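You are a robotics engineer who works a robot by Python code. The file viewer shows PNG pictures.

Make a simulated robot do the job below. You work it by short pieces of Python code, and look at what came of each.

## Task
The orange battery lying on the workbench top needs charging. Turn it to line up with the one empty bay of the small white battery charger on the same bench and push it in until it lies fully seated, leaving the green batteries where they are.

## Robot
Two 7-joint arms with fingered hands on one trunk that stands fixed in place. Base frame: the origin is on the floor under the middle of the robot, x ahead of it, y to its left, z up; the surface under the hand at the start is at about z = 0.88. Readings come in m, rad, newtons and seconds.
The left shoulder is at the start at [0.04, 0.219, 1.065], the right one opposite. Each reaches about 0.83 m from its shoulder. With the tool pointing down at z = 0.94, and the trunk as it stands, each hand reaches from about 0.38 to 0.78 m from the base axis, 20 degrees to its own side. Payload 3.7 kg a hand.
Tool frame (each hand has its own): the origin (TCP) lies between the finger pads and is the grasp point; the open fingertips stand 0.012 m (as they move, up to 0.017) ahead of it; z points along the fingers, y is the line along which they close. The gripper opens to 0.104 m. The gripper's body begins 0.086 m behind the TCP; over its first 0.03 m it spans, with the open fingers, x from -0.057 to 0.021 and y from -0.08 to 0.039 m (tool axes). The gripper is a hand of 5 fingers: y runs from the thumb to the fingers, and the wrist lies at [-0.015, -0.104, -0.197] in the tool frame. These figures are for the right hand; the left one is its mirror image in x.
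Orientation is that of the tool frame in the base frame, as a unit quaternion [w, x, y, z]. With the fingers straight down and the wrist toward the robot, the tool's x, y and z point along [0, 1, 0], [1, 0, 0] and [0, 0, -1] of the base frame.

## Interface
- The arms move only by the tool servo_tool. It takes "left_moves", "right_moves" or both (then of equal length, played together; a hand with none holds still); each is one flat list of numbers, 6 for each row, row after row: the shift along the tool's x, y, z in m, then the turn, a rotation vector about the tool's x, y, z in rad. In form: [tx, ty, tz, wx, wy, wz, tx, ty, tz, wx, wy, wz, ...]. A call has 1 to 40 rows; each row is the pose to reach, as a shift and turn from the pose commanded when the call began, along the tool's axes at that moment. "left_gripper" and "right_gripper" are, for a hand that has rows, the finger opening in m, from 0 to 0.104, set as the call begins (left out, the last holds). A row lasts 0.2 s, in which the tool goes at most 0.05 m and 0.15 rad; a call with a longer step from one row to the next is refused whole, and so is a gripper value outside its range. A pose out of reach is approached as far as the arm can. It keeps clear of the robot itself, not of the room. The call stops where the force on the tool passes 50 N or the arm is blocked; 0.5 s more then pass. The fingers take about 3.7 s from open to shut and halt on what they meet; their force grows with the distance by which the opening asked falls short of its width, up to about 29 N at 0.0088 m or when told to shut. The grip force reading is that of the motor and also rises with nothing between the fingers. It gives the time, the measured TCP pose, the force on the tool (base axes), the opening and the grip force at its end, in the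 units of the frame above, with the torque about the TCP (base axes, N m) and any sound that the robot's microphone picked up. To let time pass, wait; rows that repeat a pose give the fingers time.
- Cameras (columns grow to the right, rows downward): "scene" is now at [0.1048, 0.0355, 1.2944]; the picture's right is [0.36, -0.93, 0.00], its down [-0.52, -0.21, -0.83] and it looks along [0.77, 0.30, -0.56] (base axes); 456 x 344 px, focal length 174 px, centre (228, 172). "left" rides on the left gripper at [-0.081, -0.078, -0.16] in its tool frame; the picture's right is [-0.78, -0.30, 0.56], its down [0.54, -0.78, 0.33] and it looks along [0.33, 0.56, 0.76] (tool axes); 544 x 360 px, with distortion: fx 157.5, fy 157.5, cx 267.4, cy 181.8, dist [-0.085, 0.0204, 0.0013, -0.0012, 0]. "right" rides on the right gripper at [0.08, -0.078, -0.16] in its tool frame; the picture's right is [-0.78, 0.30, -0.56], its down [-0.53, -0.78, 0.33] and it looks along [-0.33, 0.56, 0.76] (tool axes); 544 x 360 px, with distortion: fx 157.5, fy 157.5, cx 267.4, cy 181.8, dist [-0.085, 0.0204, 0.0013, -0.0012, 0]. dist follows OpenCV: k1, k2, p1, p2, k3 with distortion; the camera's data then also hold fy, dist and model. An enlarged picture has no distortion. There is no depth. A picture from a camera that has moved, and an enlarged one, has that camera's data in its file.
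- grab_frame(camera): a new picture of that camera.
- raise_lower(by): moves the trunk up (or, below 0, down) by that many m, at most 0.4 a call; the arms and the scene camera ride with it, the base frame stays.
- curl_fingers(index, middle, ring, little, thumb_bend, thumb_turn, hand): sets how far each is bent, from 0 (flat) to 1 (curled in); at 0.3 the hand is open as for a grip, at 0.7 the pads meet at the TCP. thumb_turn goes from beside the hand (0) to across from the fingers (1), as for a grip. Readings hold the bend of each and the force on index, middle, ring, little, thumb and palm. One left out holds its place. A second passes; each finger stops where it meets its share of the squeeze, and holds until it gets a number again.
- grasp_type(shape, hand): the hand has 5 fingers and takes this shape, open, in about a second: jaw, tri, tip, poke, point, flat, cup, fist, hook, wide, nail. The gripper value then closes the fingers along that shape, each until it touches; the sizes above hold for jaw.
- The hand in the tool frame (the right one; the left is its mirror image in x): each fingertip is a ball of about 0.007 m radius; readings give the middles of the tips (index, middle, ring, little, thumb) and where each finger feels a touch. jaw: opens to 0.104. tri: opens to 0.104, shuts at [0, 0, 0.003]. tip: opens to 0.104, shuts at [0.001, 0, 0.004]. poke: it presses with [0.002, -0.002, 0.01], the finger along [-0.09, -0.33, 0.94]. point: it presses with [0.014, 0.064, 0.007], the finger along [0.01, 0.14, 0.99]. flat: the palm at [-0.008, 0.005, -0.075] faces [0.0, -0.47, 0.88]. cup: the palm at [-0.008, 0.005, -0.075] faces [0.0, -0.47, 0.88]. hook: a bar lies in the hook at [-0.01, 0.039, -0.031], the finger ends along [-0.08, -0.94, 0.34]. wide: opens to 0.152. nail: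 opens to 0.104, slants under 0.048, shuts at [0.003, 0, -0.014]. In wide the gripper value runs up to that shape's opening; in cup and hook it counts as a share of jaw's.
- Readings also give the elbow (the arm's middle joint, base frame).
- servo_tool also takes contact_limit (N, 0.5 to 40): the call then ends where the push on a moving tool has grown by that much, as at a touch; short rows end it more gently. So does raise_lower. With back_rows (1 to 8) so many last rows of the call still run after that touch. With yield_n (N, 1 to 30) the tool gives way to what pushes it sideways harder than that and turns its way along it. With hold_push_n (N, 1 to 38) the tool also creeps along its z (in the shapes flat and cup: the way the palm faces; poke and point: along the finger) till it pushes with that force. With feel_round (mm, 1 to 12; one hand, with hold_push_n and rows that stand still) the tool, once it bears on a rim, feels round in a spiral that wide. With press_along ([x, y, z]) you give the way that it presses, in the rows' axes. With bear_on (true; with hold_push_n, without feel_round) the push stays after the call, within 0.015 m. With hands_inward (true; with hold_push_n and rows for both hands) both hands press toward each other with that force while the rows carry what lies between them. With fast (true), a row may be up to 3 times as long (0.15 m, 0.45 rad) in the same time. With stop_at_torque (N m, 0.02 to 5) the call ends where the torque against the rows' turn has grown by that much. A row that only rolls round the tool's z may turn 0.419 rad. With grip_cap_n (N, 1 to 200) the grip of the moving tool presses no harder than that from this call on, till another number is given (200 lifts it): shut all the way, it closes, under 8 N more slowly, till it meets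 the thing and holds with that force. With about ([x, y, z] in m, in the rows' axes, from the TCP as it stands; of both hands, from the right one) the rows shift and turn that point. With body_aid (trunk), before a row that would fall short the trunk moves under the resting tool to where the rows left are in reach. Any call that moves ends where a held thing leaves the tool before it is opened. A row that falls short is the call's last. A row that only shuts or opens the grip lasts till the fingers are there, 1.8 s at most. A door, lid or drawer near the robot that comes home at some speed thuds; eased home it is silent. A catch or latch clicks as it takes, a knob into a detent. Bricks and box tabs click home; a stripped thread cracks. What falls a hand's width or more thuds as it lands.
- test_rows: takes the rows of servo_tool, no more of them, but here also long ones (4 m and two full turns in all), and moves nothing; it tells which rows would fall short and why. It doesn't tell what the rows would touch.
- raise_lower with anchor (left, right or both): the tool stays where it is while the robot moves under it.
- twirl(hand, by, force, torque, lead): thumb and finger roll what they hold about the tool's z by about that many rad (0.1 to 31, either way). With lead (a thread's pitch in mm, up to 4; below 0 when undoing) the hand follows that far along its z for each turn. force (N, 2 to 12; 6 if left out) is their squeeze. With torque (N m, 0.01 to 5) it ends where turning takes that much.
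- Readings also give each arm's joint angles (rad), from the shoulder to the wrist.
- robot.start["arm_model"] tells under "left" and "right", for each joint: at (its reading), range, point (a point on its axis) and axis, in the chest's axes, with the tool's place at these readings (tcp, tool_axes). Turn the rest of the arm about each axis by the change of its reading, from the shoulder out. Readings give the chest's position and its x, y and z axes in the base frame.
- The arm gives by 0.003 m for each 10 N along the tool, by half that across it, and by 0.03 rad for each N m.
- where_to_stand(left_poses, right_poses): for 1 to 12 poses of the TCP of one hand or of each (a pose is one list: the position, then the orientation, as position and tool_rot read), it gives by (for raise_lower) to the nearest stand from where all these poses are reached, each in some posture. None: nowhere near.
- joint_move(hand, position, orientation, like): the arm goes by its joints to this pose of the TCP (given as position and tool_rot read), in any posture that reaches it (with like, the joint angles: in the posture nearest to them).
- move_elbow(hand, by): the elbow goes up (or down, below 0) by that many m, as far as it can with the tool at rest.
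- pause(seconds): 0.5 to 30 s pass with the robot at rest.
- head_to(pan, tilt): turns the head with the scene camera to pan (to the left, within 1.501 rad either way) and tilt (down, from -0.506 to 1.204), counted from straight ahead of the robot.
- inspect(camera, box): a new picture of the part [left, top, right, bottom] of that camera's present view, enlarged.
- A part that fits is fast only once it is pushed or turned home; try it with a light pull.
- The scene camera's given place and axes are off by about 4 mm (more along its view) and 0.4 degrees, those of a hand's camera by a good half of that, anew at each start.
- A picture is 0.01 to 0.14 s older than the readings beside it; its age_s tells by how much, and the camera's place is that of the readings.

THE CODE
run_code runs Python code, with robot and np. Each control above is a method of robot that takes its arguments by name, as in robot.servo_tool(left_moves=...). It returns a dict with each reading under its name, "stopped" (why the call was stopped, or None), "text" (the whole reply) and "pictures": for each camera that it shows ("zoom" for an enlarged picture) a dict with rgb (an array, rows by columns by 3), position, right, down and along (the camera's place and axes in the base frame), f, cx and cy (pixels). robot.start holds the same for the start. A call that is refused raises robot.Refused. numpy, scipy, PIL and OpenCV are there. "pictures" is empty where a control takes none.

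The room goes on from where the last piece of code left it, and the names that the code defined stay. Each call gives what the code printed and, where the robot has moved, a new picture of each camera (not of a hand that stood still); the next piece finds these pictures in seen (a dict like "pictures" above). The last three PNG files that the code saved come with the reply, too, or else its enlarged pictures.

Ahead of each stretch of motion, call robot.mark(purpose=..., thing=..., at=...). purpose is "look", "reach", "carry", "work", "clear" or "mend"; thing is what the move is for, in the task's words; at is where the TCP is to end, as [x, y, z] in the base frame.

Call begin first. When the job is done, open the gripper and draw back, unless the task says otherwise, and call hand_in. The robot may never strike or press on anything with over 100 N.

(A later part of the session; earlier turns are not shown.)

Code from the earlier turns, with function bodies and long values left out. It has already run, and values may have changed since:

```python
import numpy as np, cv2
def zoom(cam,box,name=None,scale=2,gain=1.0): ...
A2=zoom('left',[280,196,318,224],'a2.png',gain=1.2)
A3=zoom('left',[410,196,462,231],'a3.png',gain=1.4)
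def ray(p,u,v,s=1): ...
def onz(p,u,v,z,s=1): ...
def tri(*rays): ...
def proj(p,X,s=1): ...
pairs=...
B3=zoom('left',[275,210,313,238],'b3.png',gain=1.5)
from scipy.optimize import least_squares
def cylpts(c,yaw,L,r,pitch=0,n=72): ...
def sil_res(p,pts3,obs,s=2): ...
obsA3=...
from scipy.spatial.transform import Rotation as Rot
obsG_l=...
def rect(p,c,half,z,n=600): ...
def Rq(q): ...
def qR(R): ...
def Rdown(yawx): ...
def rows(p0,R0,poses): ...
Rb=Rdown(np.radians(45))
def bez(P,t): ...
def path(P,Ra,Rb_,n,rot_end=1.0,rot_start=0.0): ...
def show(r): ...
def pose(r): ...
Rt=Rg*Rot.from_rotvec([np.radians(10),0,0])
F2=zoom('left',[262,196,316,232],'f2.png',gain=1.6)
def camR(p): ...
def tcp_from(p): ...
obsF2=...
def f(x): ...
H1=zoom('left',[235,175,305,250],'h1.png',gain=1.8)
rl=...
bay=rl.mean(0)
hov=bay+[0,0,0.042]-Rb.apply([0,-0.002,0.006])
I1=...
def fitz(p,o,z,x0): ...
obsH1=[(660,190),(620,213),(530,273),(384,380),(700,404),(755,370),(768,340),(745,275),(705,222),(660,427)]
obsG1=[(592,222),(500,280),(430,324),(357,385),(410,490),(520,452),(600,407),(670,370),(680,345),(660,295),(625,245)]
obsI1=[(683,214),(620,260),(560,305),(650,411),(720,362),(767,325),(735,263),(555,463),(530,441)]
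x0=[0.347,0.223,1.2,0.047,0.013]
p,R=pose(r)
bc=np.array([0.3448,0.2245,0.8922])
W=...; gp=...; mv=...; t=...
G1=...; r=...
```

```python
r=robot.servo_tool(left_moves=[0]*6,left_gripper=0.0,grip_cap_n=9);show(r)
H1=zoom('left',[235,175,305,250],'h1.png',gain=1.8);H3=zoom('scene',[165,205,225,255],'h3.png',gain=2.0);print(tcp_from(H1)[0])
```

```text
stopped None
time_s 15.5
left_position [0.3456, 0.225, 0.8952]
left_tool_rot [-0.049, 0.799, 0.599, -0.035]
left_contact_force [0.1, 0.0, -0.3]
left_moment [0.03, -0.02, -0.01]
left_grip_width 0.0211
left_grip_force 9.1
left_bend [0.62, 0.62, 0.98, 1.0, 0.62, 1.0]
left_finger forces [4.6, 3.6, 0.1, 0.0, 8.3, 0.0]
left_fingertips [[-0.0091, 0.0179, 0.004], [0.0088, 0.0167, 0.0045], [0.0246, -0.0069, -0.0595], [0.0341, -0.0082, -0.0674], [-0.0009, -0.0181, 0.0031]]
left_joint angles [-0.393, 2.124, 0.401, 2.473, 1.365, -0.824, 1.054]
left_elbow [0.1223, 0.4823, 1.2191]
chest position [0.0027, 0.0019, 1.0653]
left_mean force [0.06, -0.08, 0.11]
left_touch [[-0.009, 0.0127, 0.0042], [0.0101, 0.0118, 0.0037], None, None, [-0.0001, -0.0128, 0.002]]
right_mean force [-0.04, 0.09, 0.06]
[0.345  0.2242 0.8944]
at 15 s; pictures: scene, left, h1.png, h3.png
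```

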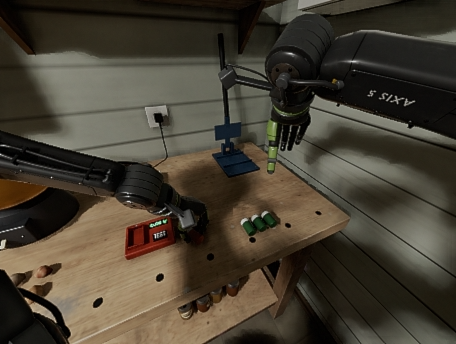

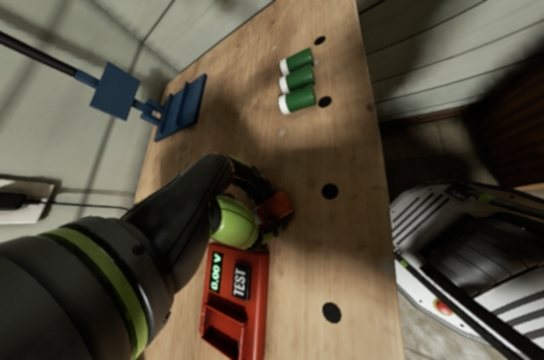

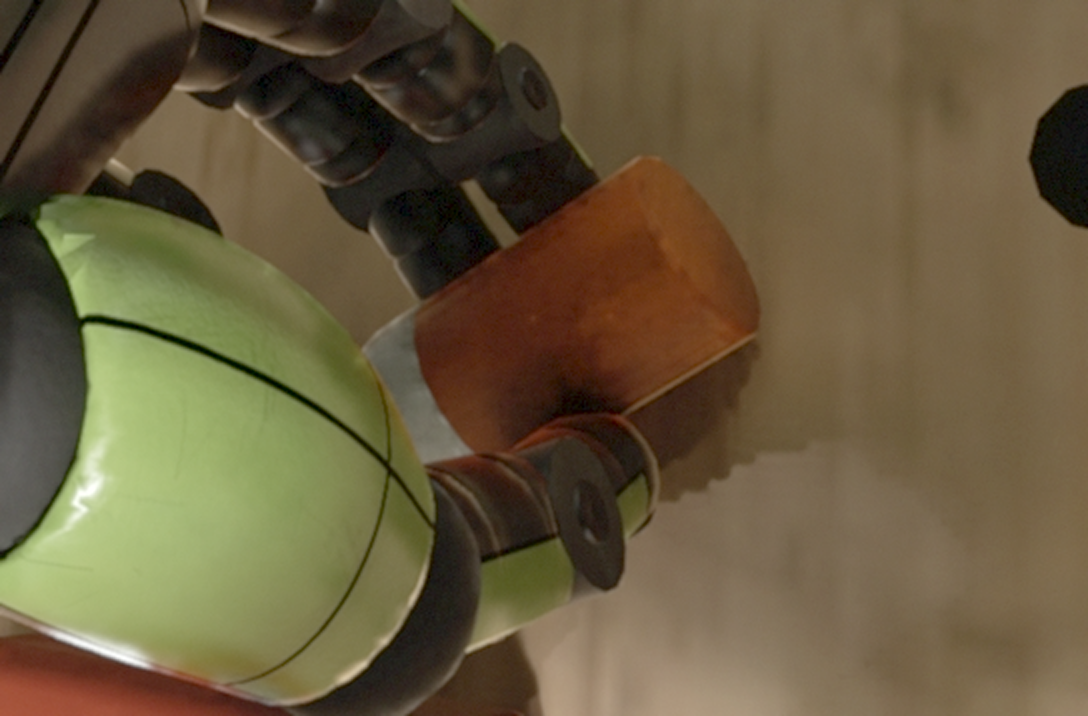

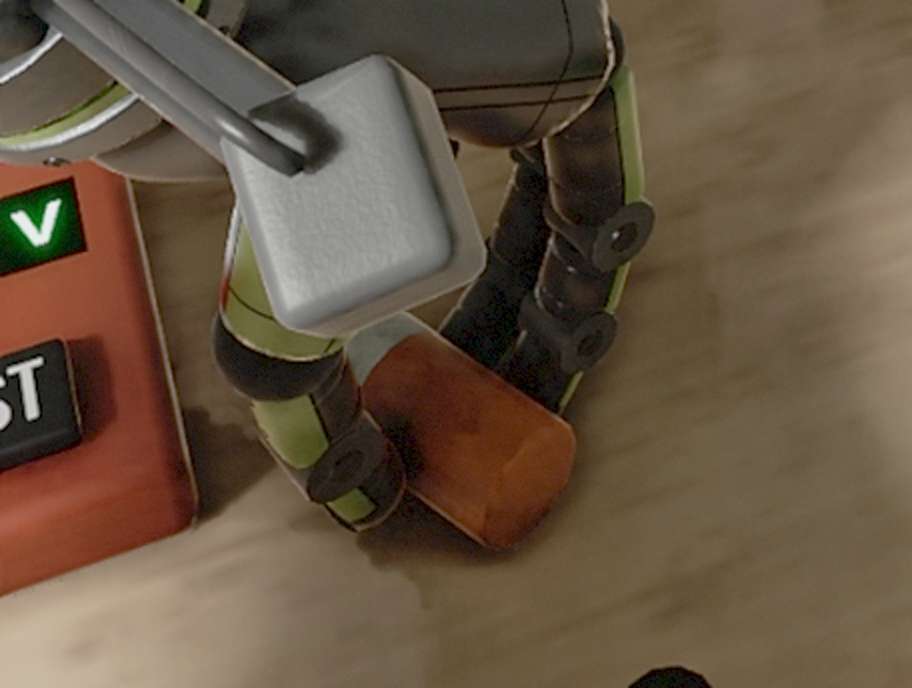

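```python
rl=np.array([onz(A2,*pairs[k][1],0.913,2) for k in ('far right rail','far left rail','near left rail','near right rail')]);bay=rl.mean(0);print(bay)
p,R=pose(r)
Rb=Rdown(np.radians(43.5))
hov=bay+[0,0,0.042]-Rb.apply([0,-0.0003,0.002])
robot.mark(purpose='carry',thing='orange battery',at=[float(v) for v in hov])
W=path([p,p+[0,0,0.08],p+[0.02,0.02,0.10],hov+[-0.01,-0.02,0.045],hov],R,Rb,22,rot_start=0.12,rot_end=0.9)
W.append(W[-1])
mv=rows(p,R,W);t=robot.test_rows(left_moves=mv)['text'];print(t)
if t.startswith('every row'):
    r=robot.servo_tool(left_moves=mv);show(r);print(hov)
    I1=zoom('left',[235,170,325,260],'i1.png',gain=1.5);I3=zoom('scene',[115,150,181,200],'i3.png',gain=1.6);print(tcp_from(I1)[0])
```

```text
[0.4911 0.4851 0.913 ]
every row is in reach
left fingertips at the last pose, as now bent (base frame): [[0.498, 0.466, 0.952], [0.51, 0.479, 0.952], [0.505, 0.507, 1.016], [0.512, 0.515, 1.023], [0.479, 0.497, 0.953]]
stopped None
time_s 20.2
left_position [0.4929, 0.4848, 0.9554]
left_tool_rot [0.0, 0.929, 0.371, -0.001]
left_contact_force [0.3, 0.1, -1.0]
left_moment [-0.01, 0.0, 0.0]
left_grip_width 0.0209
left_grip_force 9.0
left_bend [0.62, 0.63, 1.0, 1.0, 0.62, 1.0]
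left_finger forces [3.9, 4.3, 0.0, 0.0, 8.4, 0.0]
left_fingertips [[-0.009, 0.0162, 0.0036], [0.0088, 0.0167, 0.0045], [0.0253, -0.0041, -0.0656], [0.0366, -0.0063, -0.0709], [-0.0009, -0.0181, 0.0031]]
left_joint angles [-0.733, 1.977, 0.618, 1.169, 2.461, -1.199, -1.073]
left_elbow [0.1423, 0.5039, 1.1564]
chest position [0.0017, 0.0034, 1.0648]
left_touch [[-0.0081, 0.0118, 0.0038], [0.0088, 0.0122, 0.0037], None, None, [-0.0003, -0.0141, 0.0026]]
[0.4913 0.4849 0.957 ]
[0.4907 0.4863 0.9556]
at 20 s; pictures: scene, left, i1.png, i3.png
```

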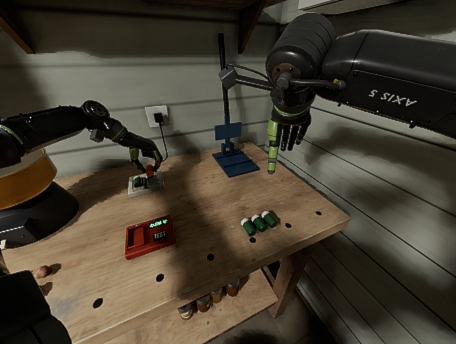

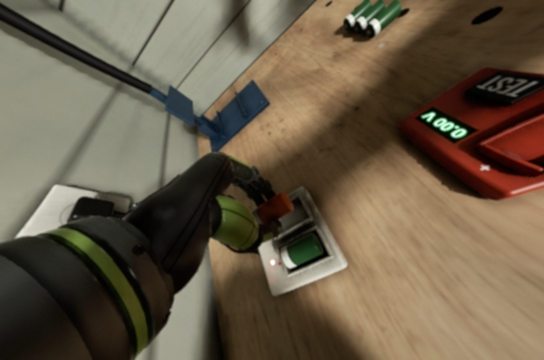

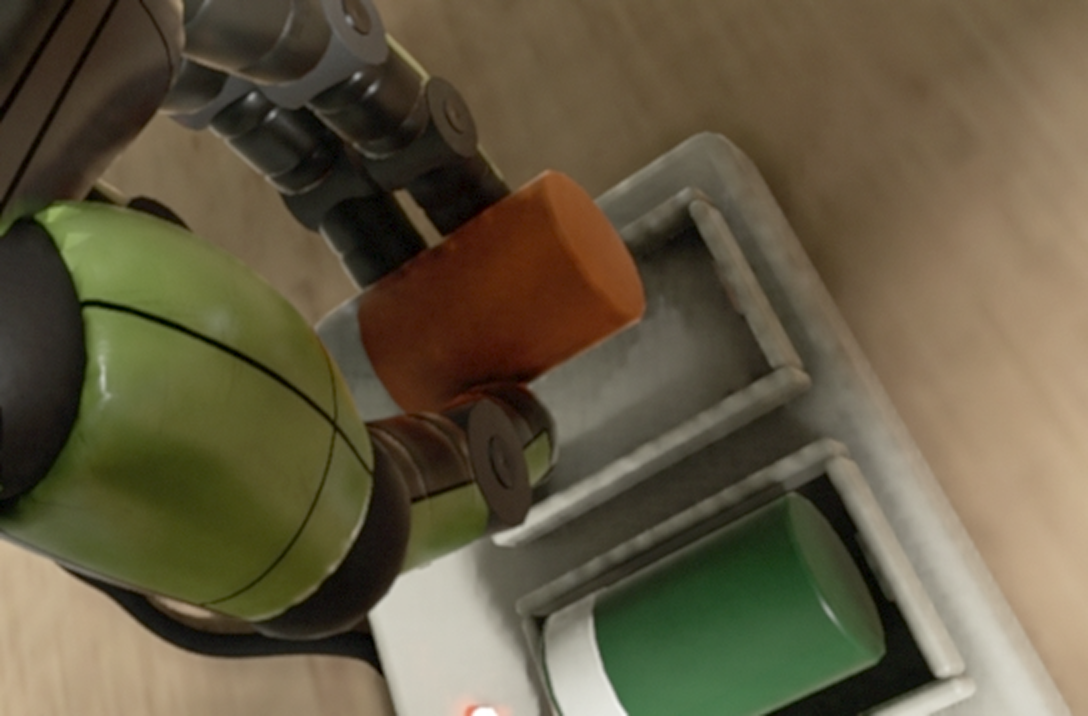

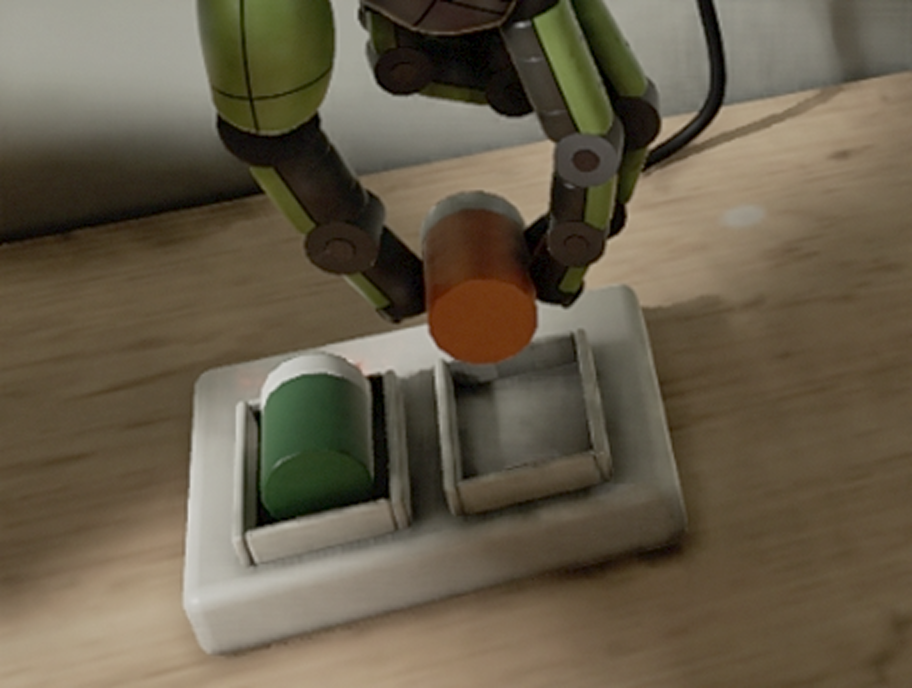

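```python
K1=zoom('left',[262,183,330,250],'k1.png',gain=1.7);K2=zoom('left',[255,215,355,300],'k2.png',gain=1.4);K3=zoom('scene',[130,162,168,192],'k3.png',gain=1.7)
am=robot.start['arm_model']['left']
def fk(q,chest):
    pts=[np.array(x) for x in am['point']]+[np.array(am['tcp'])];ax=[np.array(x) for x in am['axis']]
    for i in range(7):
        Rr=Rot.from_rotvec(ax[i]/np.linalg.norm(ax[i])*(q[i]-am['at'][i]))
        for j in range(i+1,8):
            pts[j]=pts[i]+Rr.apply(pts[j]-pts[i])
            if j<7: ax[j]=Rr.apply(ax[j])
    return np.array(pts)+chest
print(fk(r['left_joint angles'],np.array(r['chest position'])))
```

```text
[[0.0406 0.1517 1.0657]
 [0.0406 0.2203 1.0659]
 [0.0658 0.3076 1.0941]
 [0.1436 0.5069 1.1567]
 [0.2336 0.5395 1.1614]
 [0.4304 0.5691 1.157 ]
 [0.4532 0.5452 1.113 ]
 [0.4915 0.4838 0.9595]]
at 20 s; pictures: k1.png, k2.png, k3.png
```

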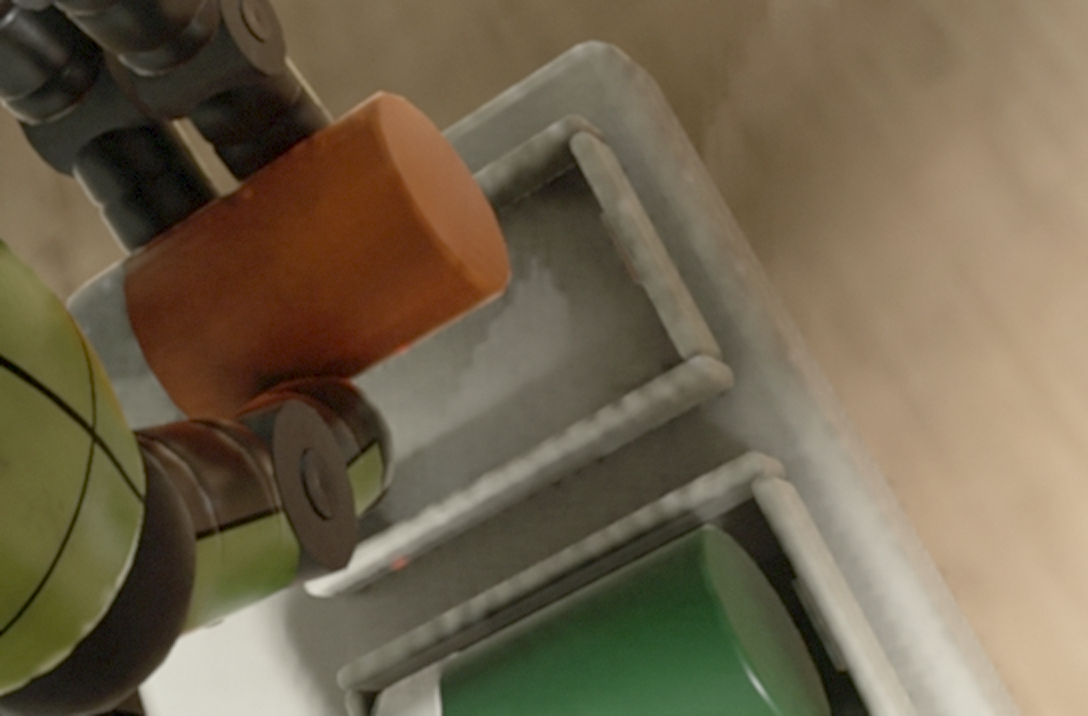

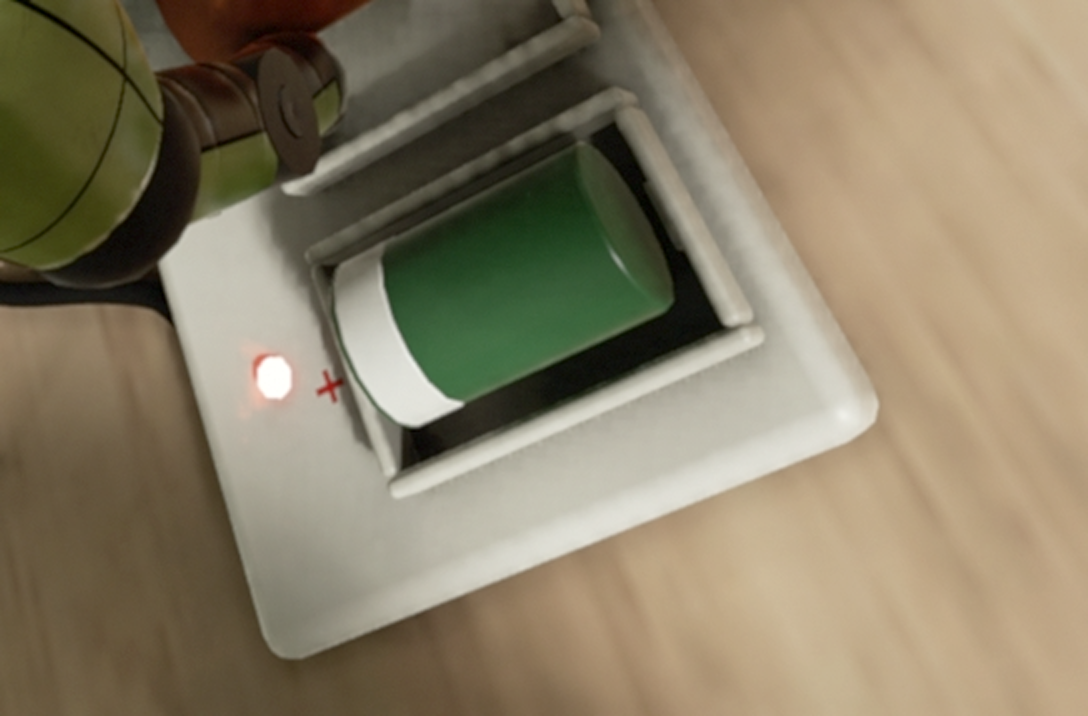

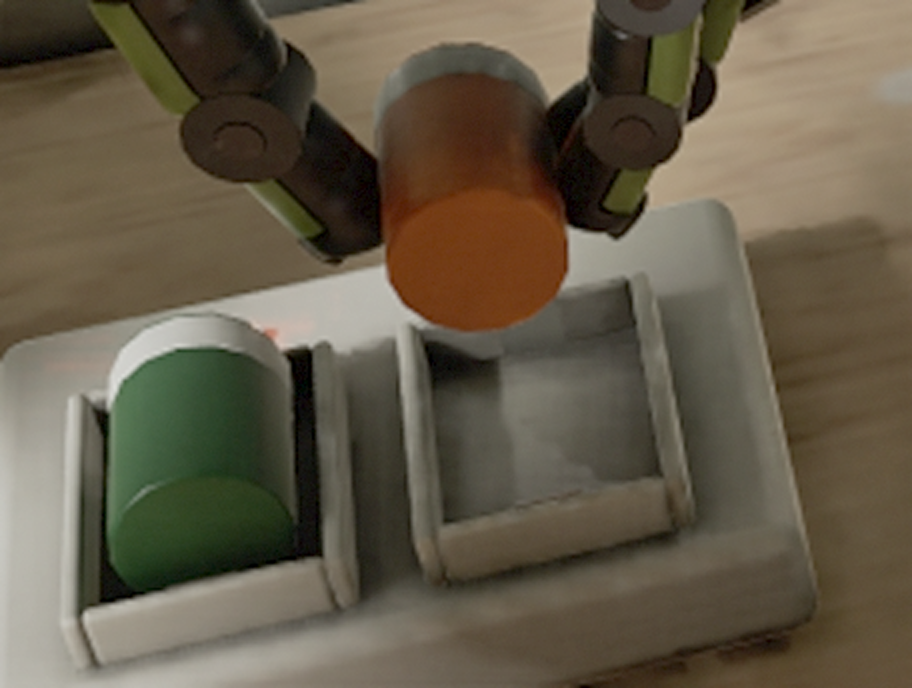

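```python
# rail top ends: (bay 0 empty / 1 green, along sign (+far), side sign (+left))
railobs=[(K1,0,[((0,-1,-1),(577,121)),((0,-1,1),(712,368)),((0,1,1),(315,587)),((1,-1,-1),(757,459)),((1,1,-1),(346,675))]),
 (K2,0,[((1,-1,1),(750,335)),((1,1,1),(398,490)),((1,1,-1),(312,252)),((1,-1,-1),(617,93)),((0,1,1),(289,188))]),
 (K3,1,[((0,1,-1),(637,276)),((0,1,1),(405,327)),((0,-1,1),(426,536)),((0,-1,-1),(676,478)),((1,1,-1),(322,346)),((1,1,1),(76,398)),((1,-1,1),(71,620)),((1,-1,-1),(335,557))]),
 (A2,2,[((0,1,-1),(350,183)),((0,1,1),(250,481)),((0,-1,1),(738,662)),((0,-1,-1),(835,330))]),
 (B3,2,[((1,1,-1),(345,228)),((1,1,1),(242,535)),((1,-1,-1),(828,415))])]
obsO_l=[(385,92),(340,119),(230,193),(100,276),(69,301),(370,367),(440,327),(500,291),(511,265),(495,212),(470,172),(440,130),(410,101)]
obsO_s=[(465,42),(420,52),(385,88),(375,130),(382,230),(390,282),(425,320),(475,331),(530,315),(563,280),(569,245),(558,175),(545,97),(515,58)]
obsG_k=[(580,141),(500,181),(420,221),(334,290),(345,355),(385,412),(520,377),(600,341),(665,311),(674,285),(655,220),(620,167)]
obsG_s2=[(205,313),(150,325),(112,372),(107,450),(107,530),(120,575),(297,520),(294,440),(288,370),(255,328)]
def railpt(x,k):
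    a=np.array([np.cos(x[3]),np.sin(x[3]),0]);b=np.array([-a[1],a[0],0])
    return x[:3]+a*k[1]*x[4]+b*(k[2]*x[5]+k[0]*x[6])
def f(x):
    D=[np.zeros(3),x[7:10],x[10:13]];res=[]
    for p_,i,ob in railobs:
        for k,uv in ob: res+=list((proj(p_,railpt(x,k)+D[i],2)[0]-uv)/4)
    L,rr=x[22],x[23]
    O=cylpts(x[13:16],x[16],L,rr,x[17]);G=cylpts(x[18:21],x[21],L,rr)
    res+=list(sil_res(K1,O,obsO_l)/2.5)+list(sil_res(K3,O+D[1],obsO_s)/2.5)
    res+=list(sil_res(K2,G,obsG_k)/2.5)+list(sil_res(K3,G+D[1],obsG_s2)/2.5)+list(sil_res(B3,G+D[2],obsG_l)/2.5)
    res+=list(D[1]/0.006)+list(D[2]/0.003)+[(L-0.0466)/0.0004,(rr-0.0129)/0.00015]
    return np.array(res)
x0=np.r_[bay,0.785,0.032,0.019,0.051,np.zeros(6),0.491,0.486,0.954,0.785,0,0.455,0.52,0.914,0.785,0.0466,0.0129]
s=least_squares(f,x0,x_scale='jac');x=s.x;fitx=x.copy()
print('bay',x[:3],np.degrees(x[3]),x[4:7]);print('offs',x[7:13]);print('orange',x[13:16],np.degrees(x[16:18]));print('green',x[18:21],np.degrees(x[21]),x[22:],np.abs(s.fun).max())
a=np.array([np.cos(x[3]),np.sin(x[3]),0]);b=np.array([-a[1],a[0],0])
d=x[13:16]-x[:3];print('orange rel',d@a,d@b,d[2]);d=x[18:21]-x[:3];print('green rel',d@a,d@b-x[6],d[2])
pc,Rc=tcp_from(K1);print('in tool',Rc.inv().apply(x[13:16]-pc))
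print('floor: plus mark',tri(ray(K2,329,386,2),(ray(B3,257,362,2)[0]-x[10:13],ray(B3,257,362,2)[1])))
```

```text
bay [0.4892 0.4857 0.9129] 44.99537403019656 [0.0312 0.0188 0.0498]
offs [ 0.0023  0.0044 -0.008   0.002  -0.0006  0.0001]
orange [0.4891 0.4853 0.9557] [44.5559 -1.0009]
green [0.4545 0.5201 0.9167] 44.87367457817123 [0.0462 0.0129] 2.095956405141891
orange rel -0.00038758734974348905 -0.0001940462071108621 0.04277533698666869
green rel -0.0002837518185277506 -0.0009555626111360724 0.0037614561398632285
in tool [-0.0018 -0.0003 -0.0001]
floor: plus mark (array([0.4831, 0.5502, 0.9047]), [0.00022858542172322444, 0.0002285854217234711])
at 20 s; pictures: none, as the robot has not moved
```

```python
p,R=pose(r)
dxy=np.array([0.0001,0.0004,0]);Rn=Rot.from_rotvec([0,0,np.radians(0.4)])*R
ds=[0.004,0.009,0.014,0.019,0.024,0.0275,0.030,0.0315,0.033,0.0345,0.036,0.0375]
W=[(p+dxy+[0,0,-d],Rn) for d in ds]
robot.mark(purpose='carry',thing='orange battery',at=[float(v) for v in p+dxy+[0,0,-0.034]])
r=robot.servo_tool(left_moves=rows(p,R,W),contact_limit=2.5);show(r)
M1=zoom('left',[245,175,325,250],'m1.png',gain=1.8);M3=zoom('scene',[130,162,168,192],'m3.png',gain=1.8);print(tcp_from(M1)[0])
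```

```text
stopped stopped in row 11 (left hand): the force on the tool changed by as much as was asked; the commanded pose now lies on the row's line, as far along as the tool got
time_s 22.9
left_position [0.4921, 0.4856, 0.9247]
left_tool_rot [-0.001, 0.927, 0.374, -0.002]
left_contact_force [-0.1, 0.5, -0.2]
left_moment [-0.01, 0.0, -0.03]
left_grip_width 0.0199
left_grip_force 9.0
left_bend [0.63, 0.62, 1.0, 1.0, 0.62, 1.0]
left_finger forces [4.2, 4.3, 0.0, 0.0, 8.4, 0.1]
left_fingertips [[-0.009, 0.0162, 0.0036], [0.0088, 0.0167, 0.0045], [0.0253, -0.0041, -0.0656], [0.0366, -0.0063, -0.0709], [0.0007, -0.0183, 0.0031]]
left_joint angles [-0.789, 1.953, 0.614, 1.199, 2.463, -1.129, -1.096]
left_elbow [0.1428, 0.5082, 1.1474]
chest position [0.0017, 0.0034, 1.0648]
left_touch [[-0.0088, 0.0117, 0.0037], [0.0093, 0.0116, 0.004], None, None, [0.0002, -0.0124, 0.0035]]
[0.4912 0.4874 0.9241]
at 23 s; pictures: scene, left, m1.png, m3.png
```

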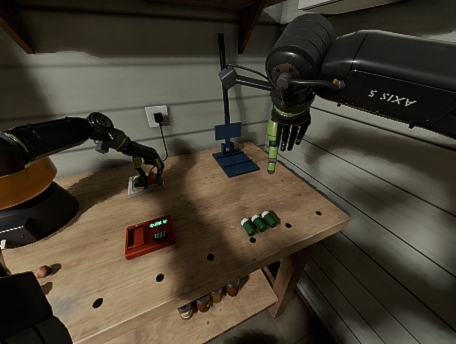

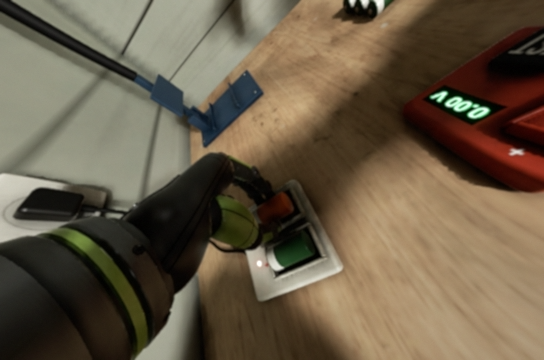

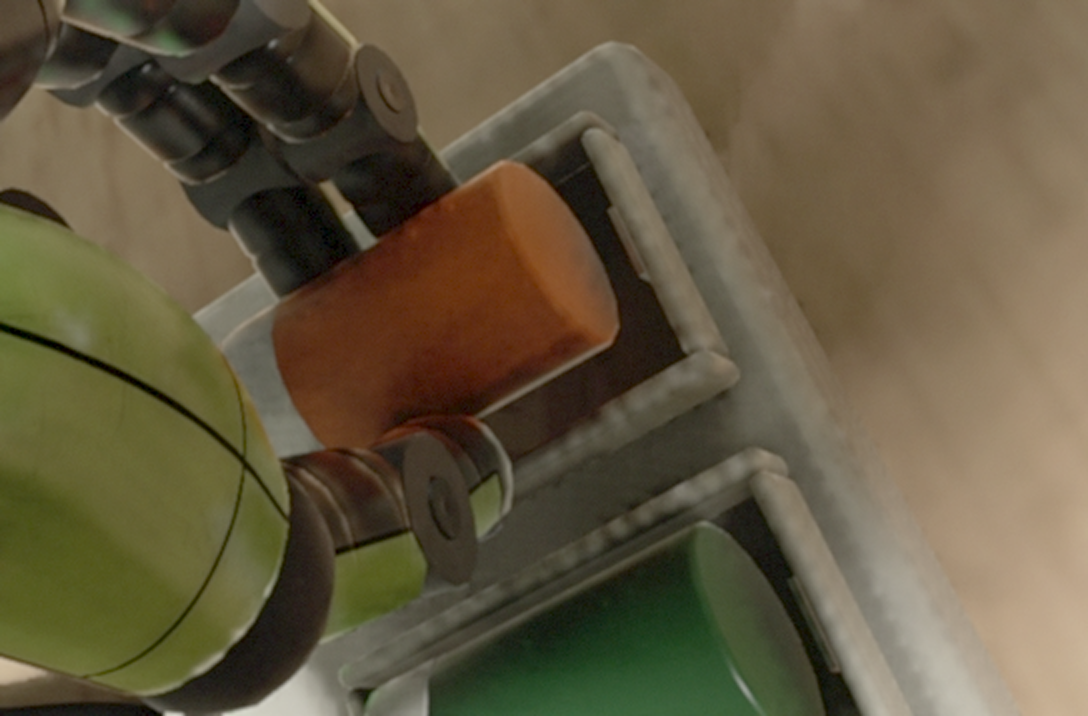

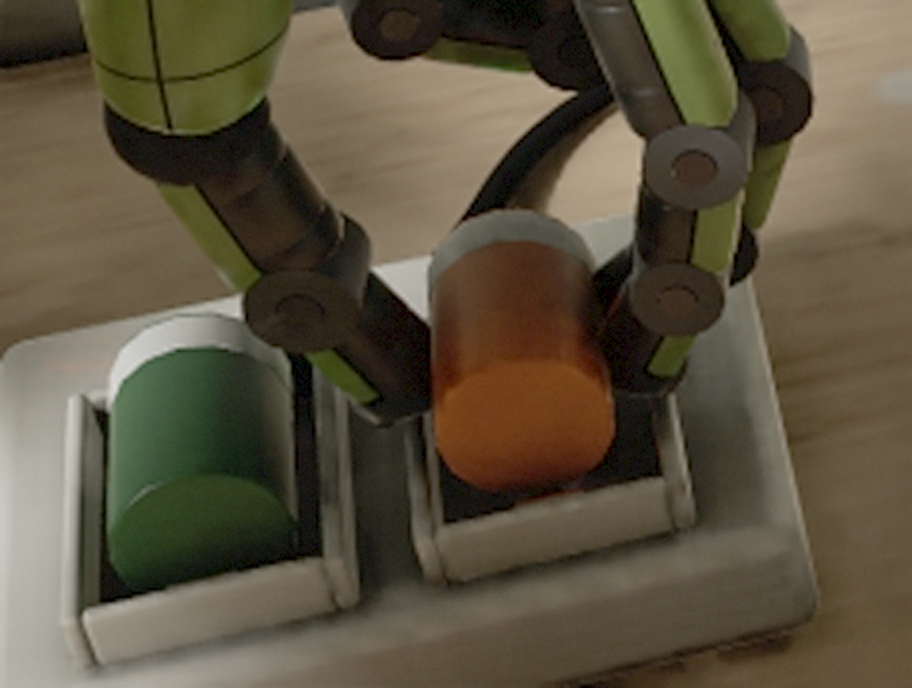

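```python
r=robot.servo_tool(left_moves=[0]*6,left_gripper=0.028);show(r);print([l for l in r['text'].split('\n') if 'sound' in l or 'hear' in l])
M1=zoom('left',[245,175,325,250],'m1.png',gain=1.8);M3=zoom('scene',[130,162,168,192],'m3.png',gain=1.8);print(tcp_from(M1)[0])
```

```text
stopped None
time_s 24.0
left_position [0.4926, 0.4851, 0.9248]
left_tool_rot [0.0, 0.927, 0.375, -0.001]
left_contact_force [-0.4, -0.1, 0.4]
left_moment [0.0, 0.0, 0.02]
left_grip_width 0.0265
left_grip_force 0.1
left_bend [0.6, 0.6, 1.0, 1.0, 0.6, 1.0]
left_finger forces [0.0, 0.5, 0.0, 0.0, 0.0, 0.1]
left_fingertips [[-0.0073, 0.02, 0.0041], [0.009, 0.0212, 0.0036], [0.0253, -0.0041, -0.0656], [0.0366, -0.0063, -0.0709], [0.0008, -0.0216, 0.003]]
left_joint angles [-0.791, 1.953, 0.614, 1.197, 2.464, -1.127, -1.098]
left_elbow [0.1428, 0.5082, 1.1474]
chest position [0.0015, 0.0032, 1.0648]
left_mean force [-0.12, 0.27, 0.06]
left_touch [None, [0.0143, 0.0181, 0.0122], None, None, None]
right_mean force [-0.12, 0.23, 0.18]
[]
[0.4916 0.4871 0.9241]
at 24 s; pictures: scene, left, m1.png, m3.png
```

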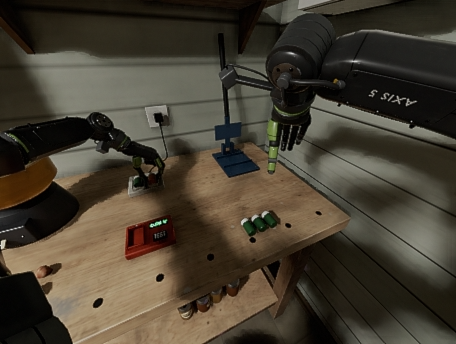

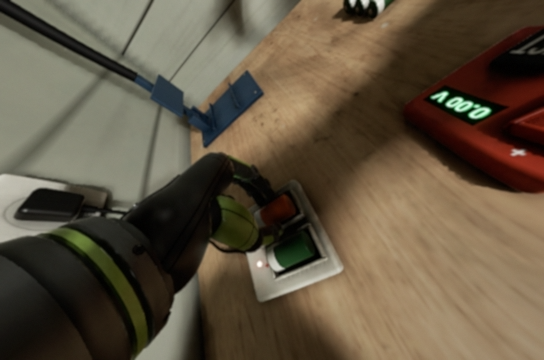

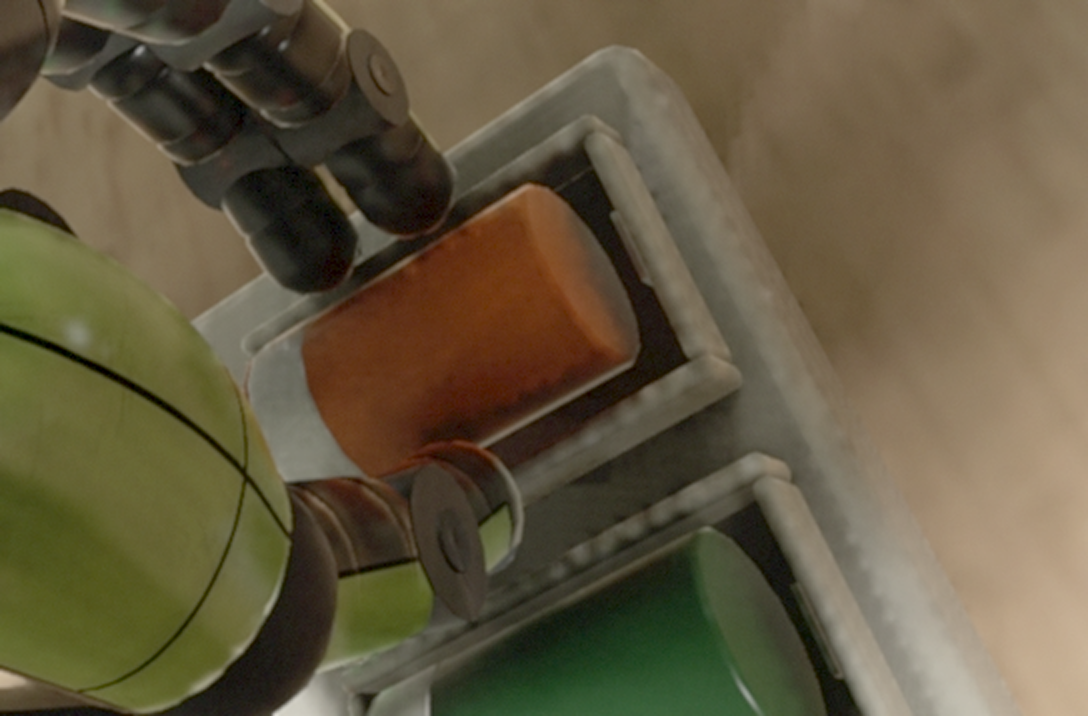

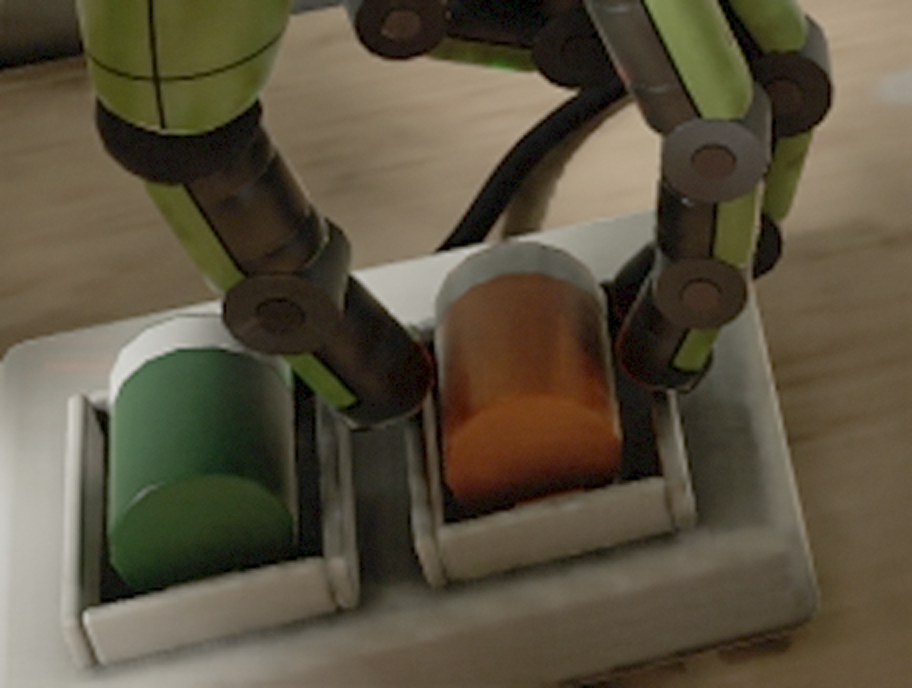

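```python
p,R=pose(r)
robot.mark(purpose='work',thing='orange battery',at=[float(p[0]),float(p[1]),0.938])
r=robot.servo_tool(left_moves=[0,0,-0.008,0,0,0, 0,0,-0.018,0,0,0, -0.001,0,-0.024,0,0,0]);print(r['stopped'],r['left_position'])
mv=[]
for d in (0.0005,0.0015,0.003,0.0045,0.006,0.0075,0.009,0.010,0.011,0.012,0.013,0.014,0.015,0.016): mv+=[0,0,d,0,0,0]
r=robot.servo_tool(left_moves=mv,left_gripper=0.002,contact_limit=6);print(r['text'])
M1=zoom('left',[245,175,325,250],'m1.png',gain=1.8);M3=zoom('scene',[130,162,168,192],'m3.png',gain=1.8);print(tcp_from(M1)[0])
```

```text
None [0.4913, 0.4843, 0.9475]
time_s: 28.9
left_position: [0.4902, 0.4844, 0.9376]
left_tool_rot: [0.002, 0.927, 0.375, 0.002]
left_contact_force: [0.4, 0.4, 3.3]
left_moment: [-0.02, -0.04, -0.03]
left_grip_width: 0.0
left_grip_force: 4.7
left_shape: tri
left_bend: [0.7, 0.71, 0.99, 1.0, 0.7, 1.0]
left_finger forces: [0.1, 0.0, 0.1, 0.1, 0.0, 0.0]
left_fingertips: [[-0.0085, 0.0027, 0.0042], [0.0077, 0.0051, 0.0029], [0.0254, -0.0057, -0.061], [0.0362, -0.0067, -0.0674], [0.0003, -0.004, 0.0028]]
left_joint angles: [-0.754, 1.95, 0.616, 1.204, 2.447, -1.152, -1.073]
left_elbow: [0.138, 0.5114, 1.149]
right_position: [0.4837, 0.059, 1.096]
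right_tool_rot: [0.0, 0.707, 0.707, -0.002]
right_contact_force: [-0.6, -0.4, -0.9]
right_moment: [-0.02, -0.02, -0.01]
right_grip_width: 0.1035
right_grip_force: 0.0
right_shape: jaw
right_bend: [0.3, 0.3, 0.3, 0.3, 0.3, 0.97]
right_finger forces: [0.1, 0.1, 0.0, 0.1, 0.0, 0.0]
right_fingertips: [[0.0066, 0.0574, 0.0035], [-0.0108, 0.0591, 0.0047], [-0.0275, 0.0591, -0.0003], [-0.0428, 0.0565, -0.0202], [0.0001, -0.0596, 0.0025]]
right_joint angles: [2.117, 0.122, -1.506, 1.447, -1.674, 1.611, -1.822]
right_elbow: [0.3088, -0.2395, 1.2325]
left joints allow a turn about the tool's z of: [0.698, -3.491]
trunk travel left (down, up): [-0.303, 0.168]
chest position: [0.0015, 0.0032, 1.0648]
chest axes: [[1.0, 0.0, -0.0015], [0.0, 1.0, -0.0023], [0.0015, 0.0023, 1.0]]
head pan, tilt: [0.374, 0.593]
stopped in row 13 (left hand): the force on the tool changed by as much as was asked; the commanded pose now lies on the row's line, as far along as the tool got
[0.4892 0.485  0.9379]
at 29 s; pictures: scene, left, m1.png, m3.png
```

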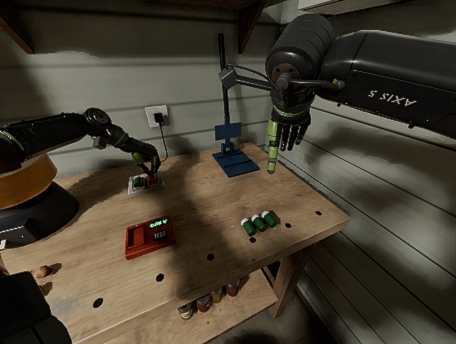

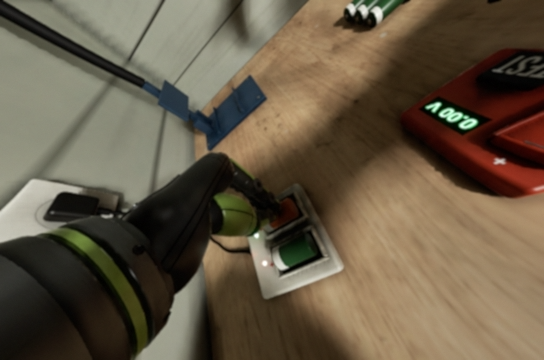

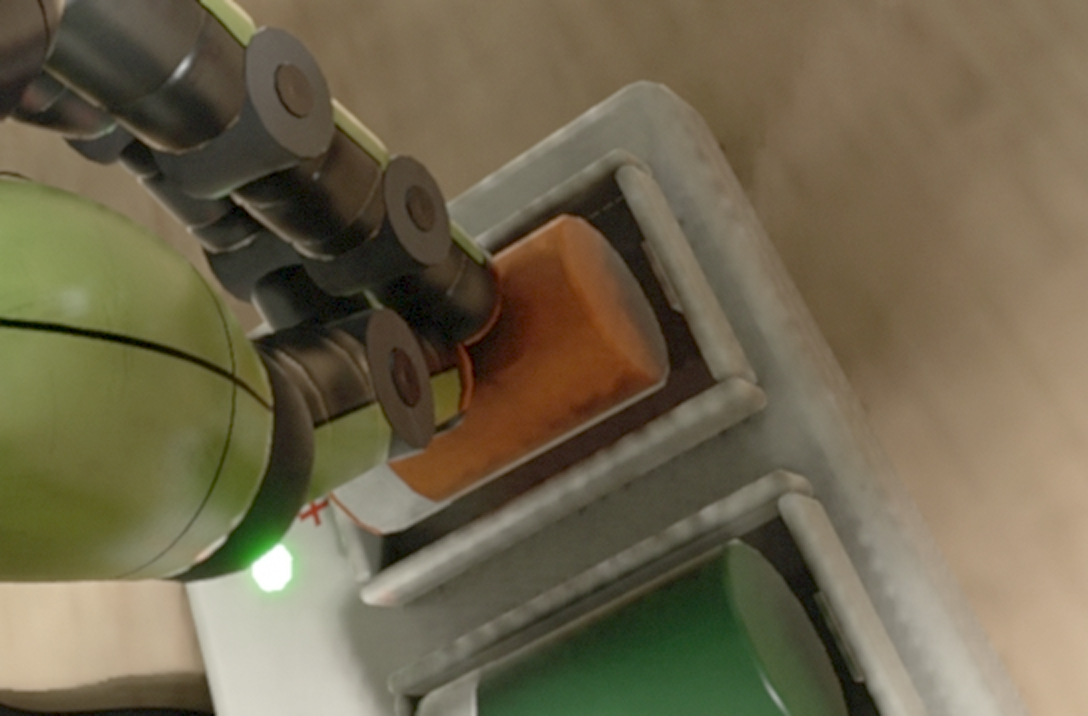

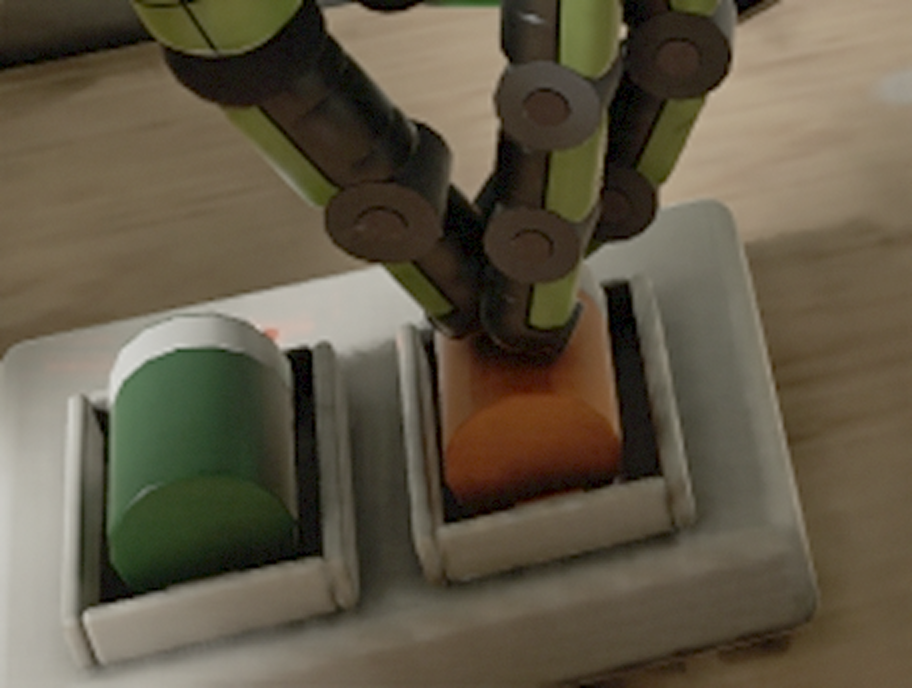

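```python
p,R=pose(r)
end=p+[-0.025,-0.025,0.13]
robot.mark(purpose='clear',thing='orange battery',at=[float(v) for v in end])
r=robot.servo_tool(left_moves=[0,0,-0.007,0,0,0, 0,0,-0.02,0,0,0]);p,R=pose(r)
W=path([p,p+[0,0,0.06],end],R,R,9)
r=robot.servo_tool(left_moves=rows(p,R,W),left_gripper=0.07);show(r)
N1=zoom('left',[270,200,340,270],'n1.png',gain=1.4);N3=zoom('scene',[125,162,170,198],'n3.png',gain=1.6);N4=zoom('scene',[0,0,456,344],'n4.png',gain=1.7)
```

```text
stopped None
time_s 32.1
left_position [0.4644, 0.4606, 1.0671]
left_tool_rot [0.002, 0.927, 0.375, 0.0]
left_contact_force [1.4, -0.5, -0.4]
left_moment [0.02, -0.01, 0.0]
left_grip_width 0.0698
left_grip_force 0.1
left_bend [0.43, 0.43, 0.95, 0.96, 0.43, 0.99]
left_finger forces [0.0, 0.0, 0.0, 0.1, 0.0, 0.0]
left_fingertips [[-0.0089, 0.0418, 0.0046], [0.0085, 0.0423, 0.0039], [0.0247, -0.0071, -0.0548], [0.0359, -0.0083, -0.0627], [-0.0003, -0.0428, 0.0031]]
left_joint angles [-0.473, 2.011, 0.642, 1.213, 2.393, -1.389, -0.867]
left_elbow [0.12, 0.4992, 1.1892]
chest position [0.0014, 0.0032, 1.0648]
at 32 s; pictures: scene, left, n1.png, n3.png, n4.png
```

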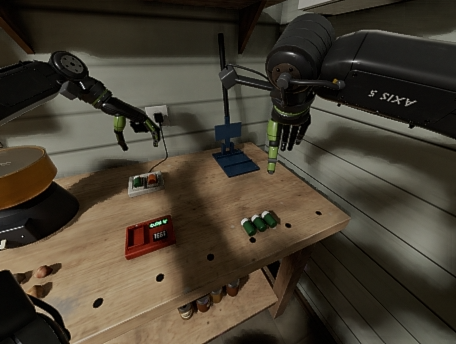

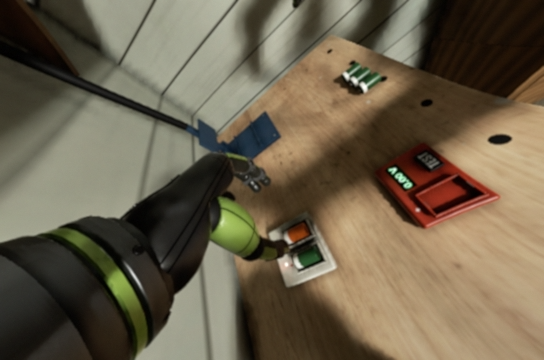

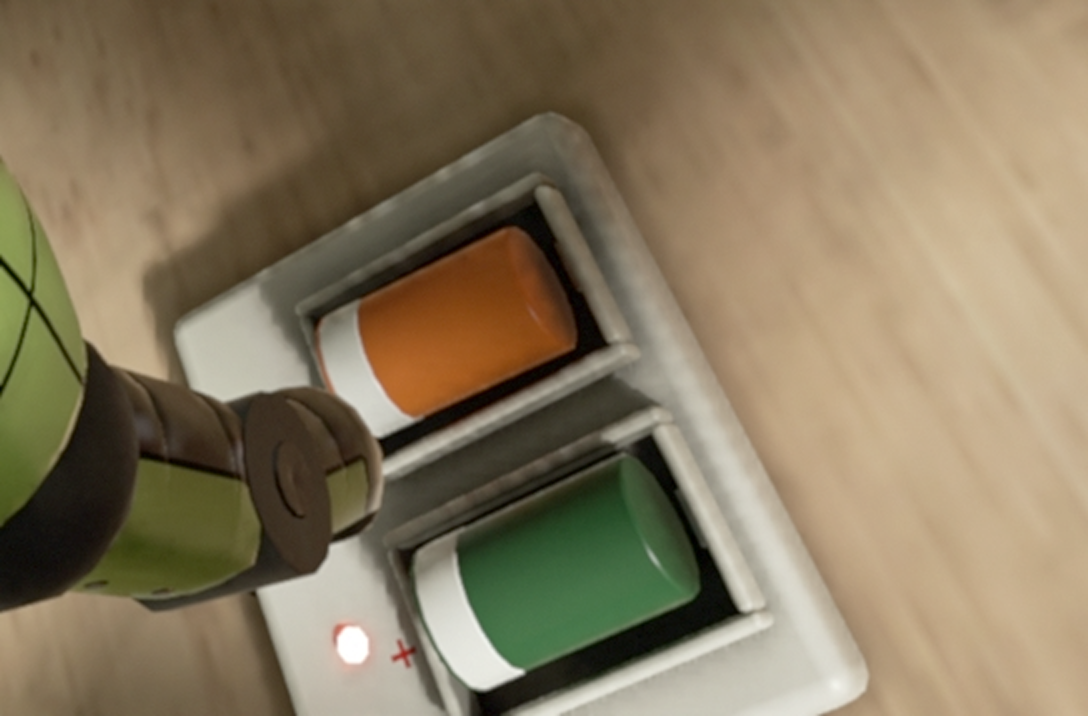

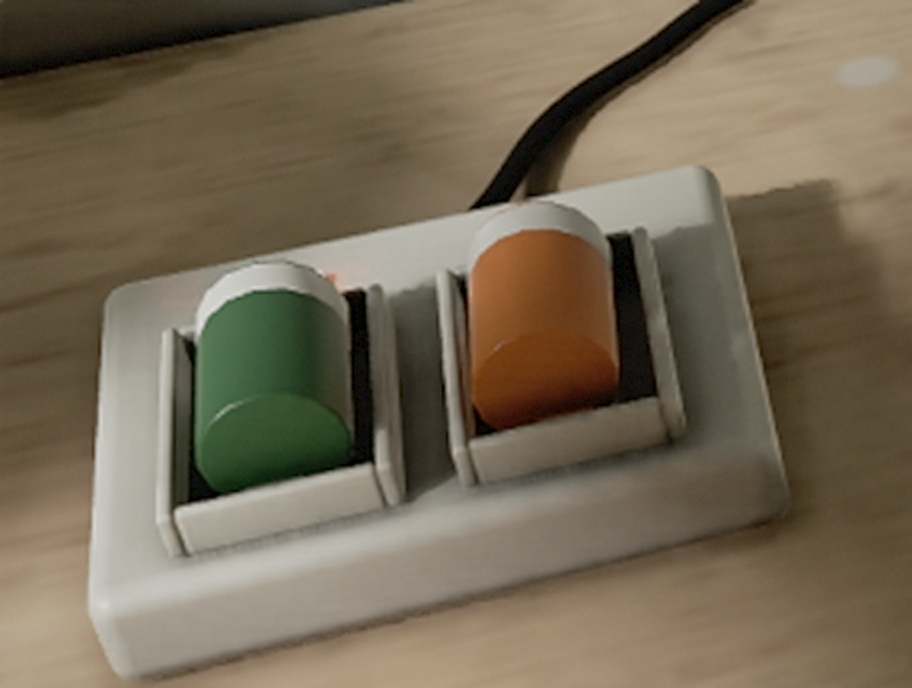

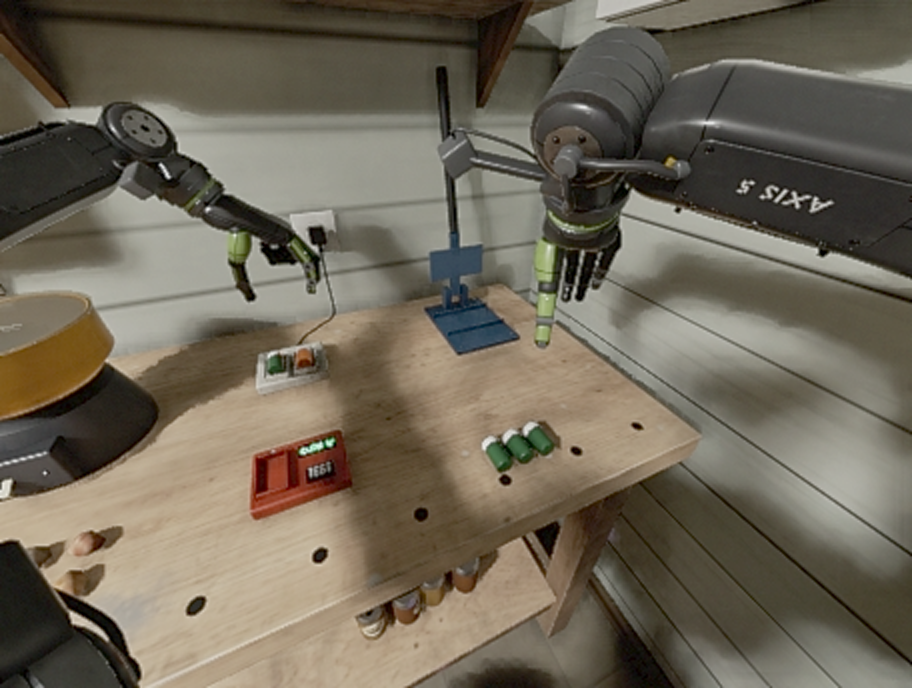

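Request:
hand_in()

```text
Handed in.
```

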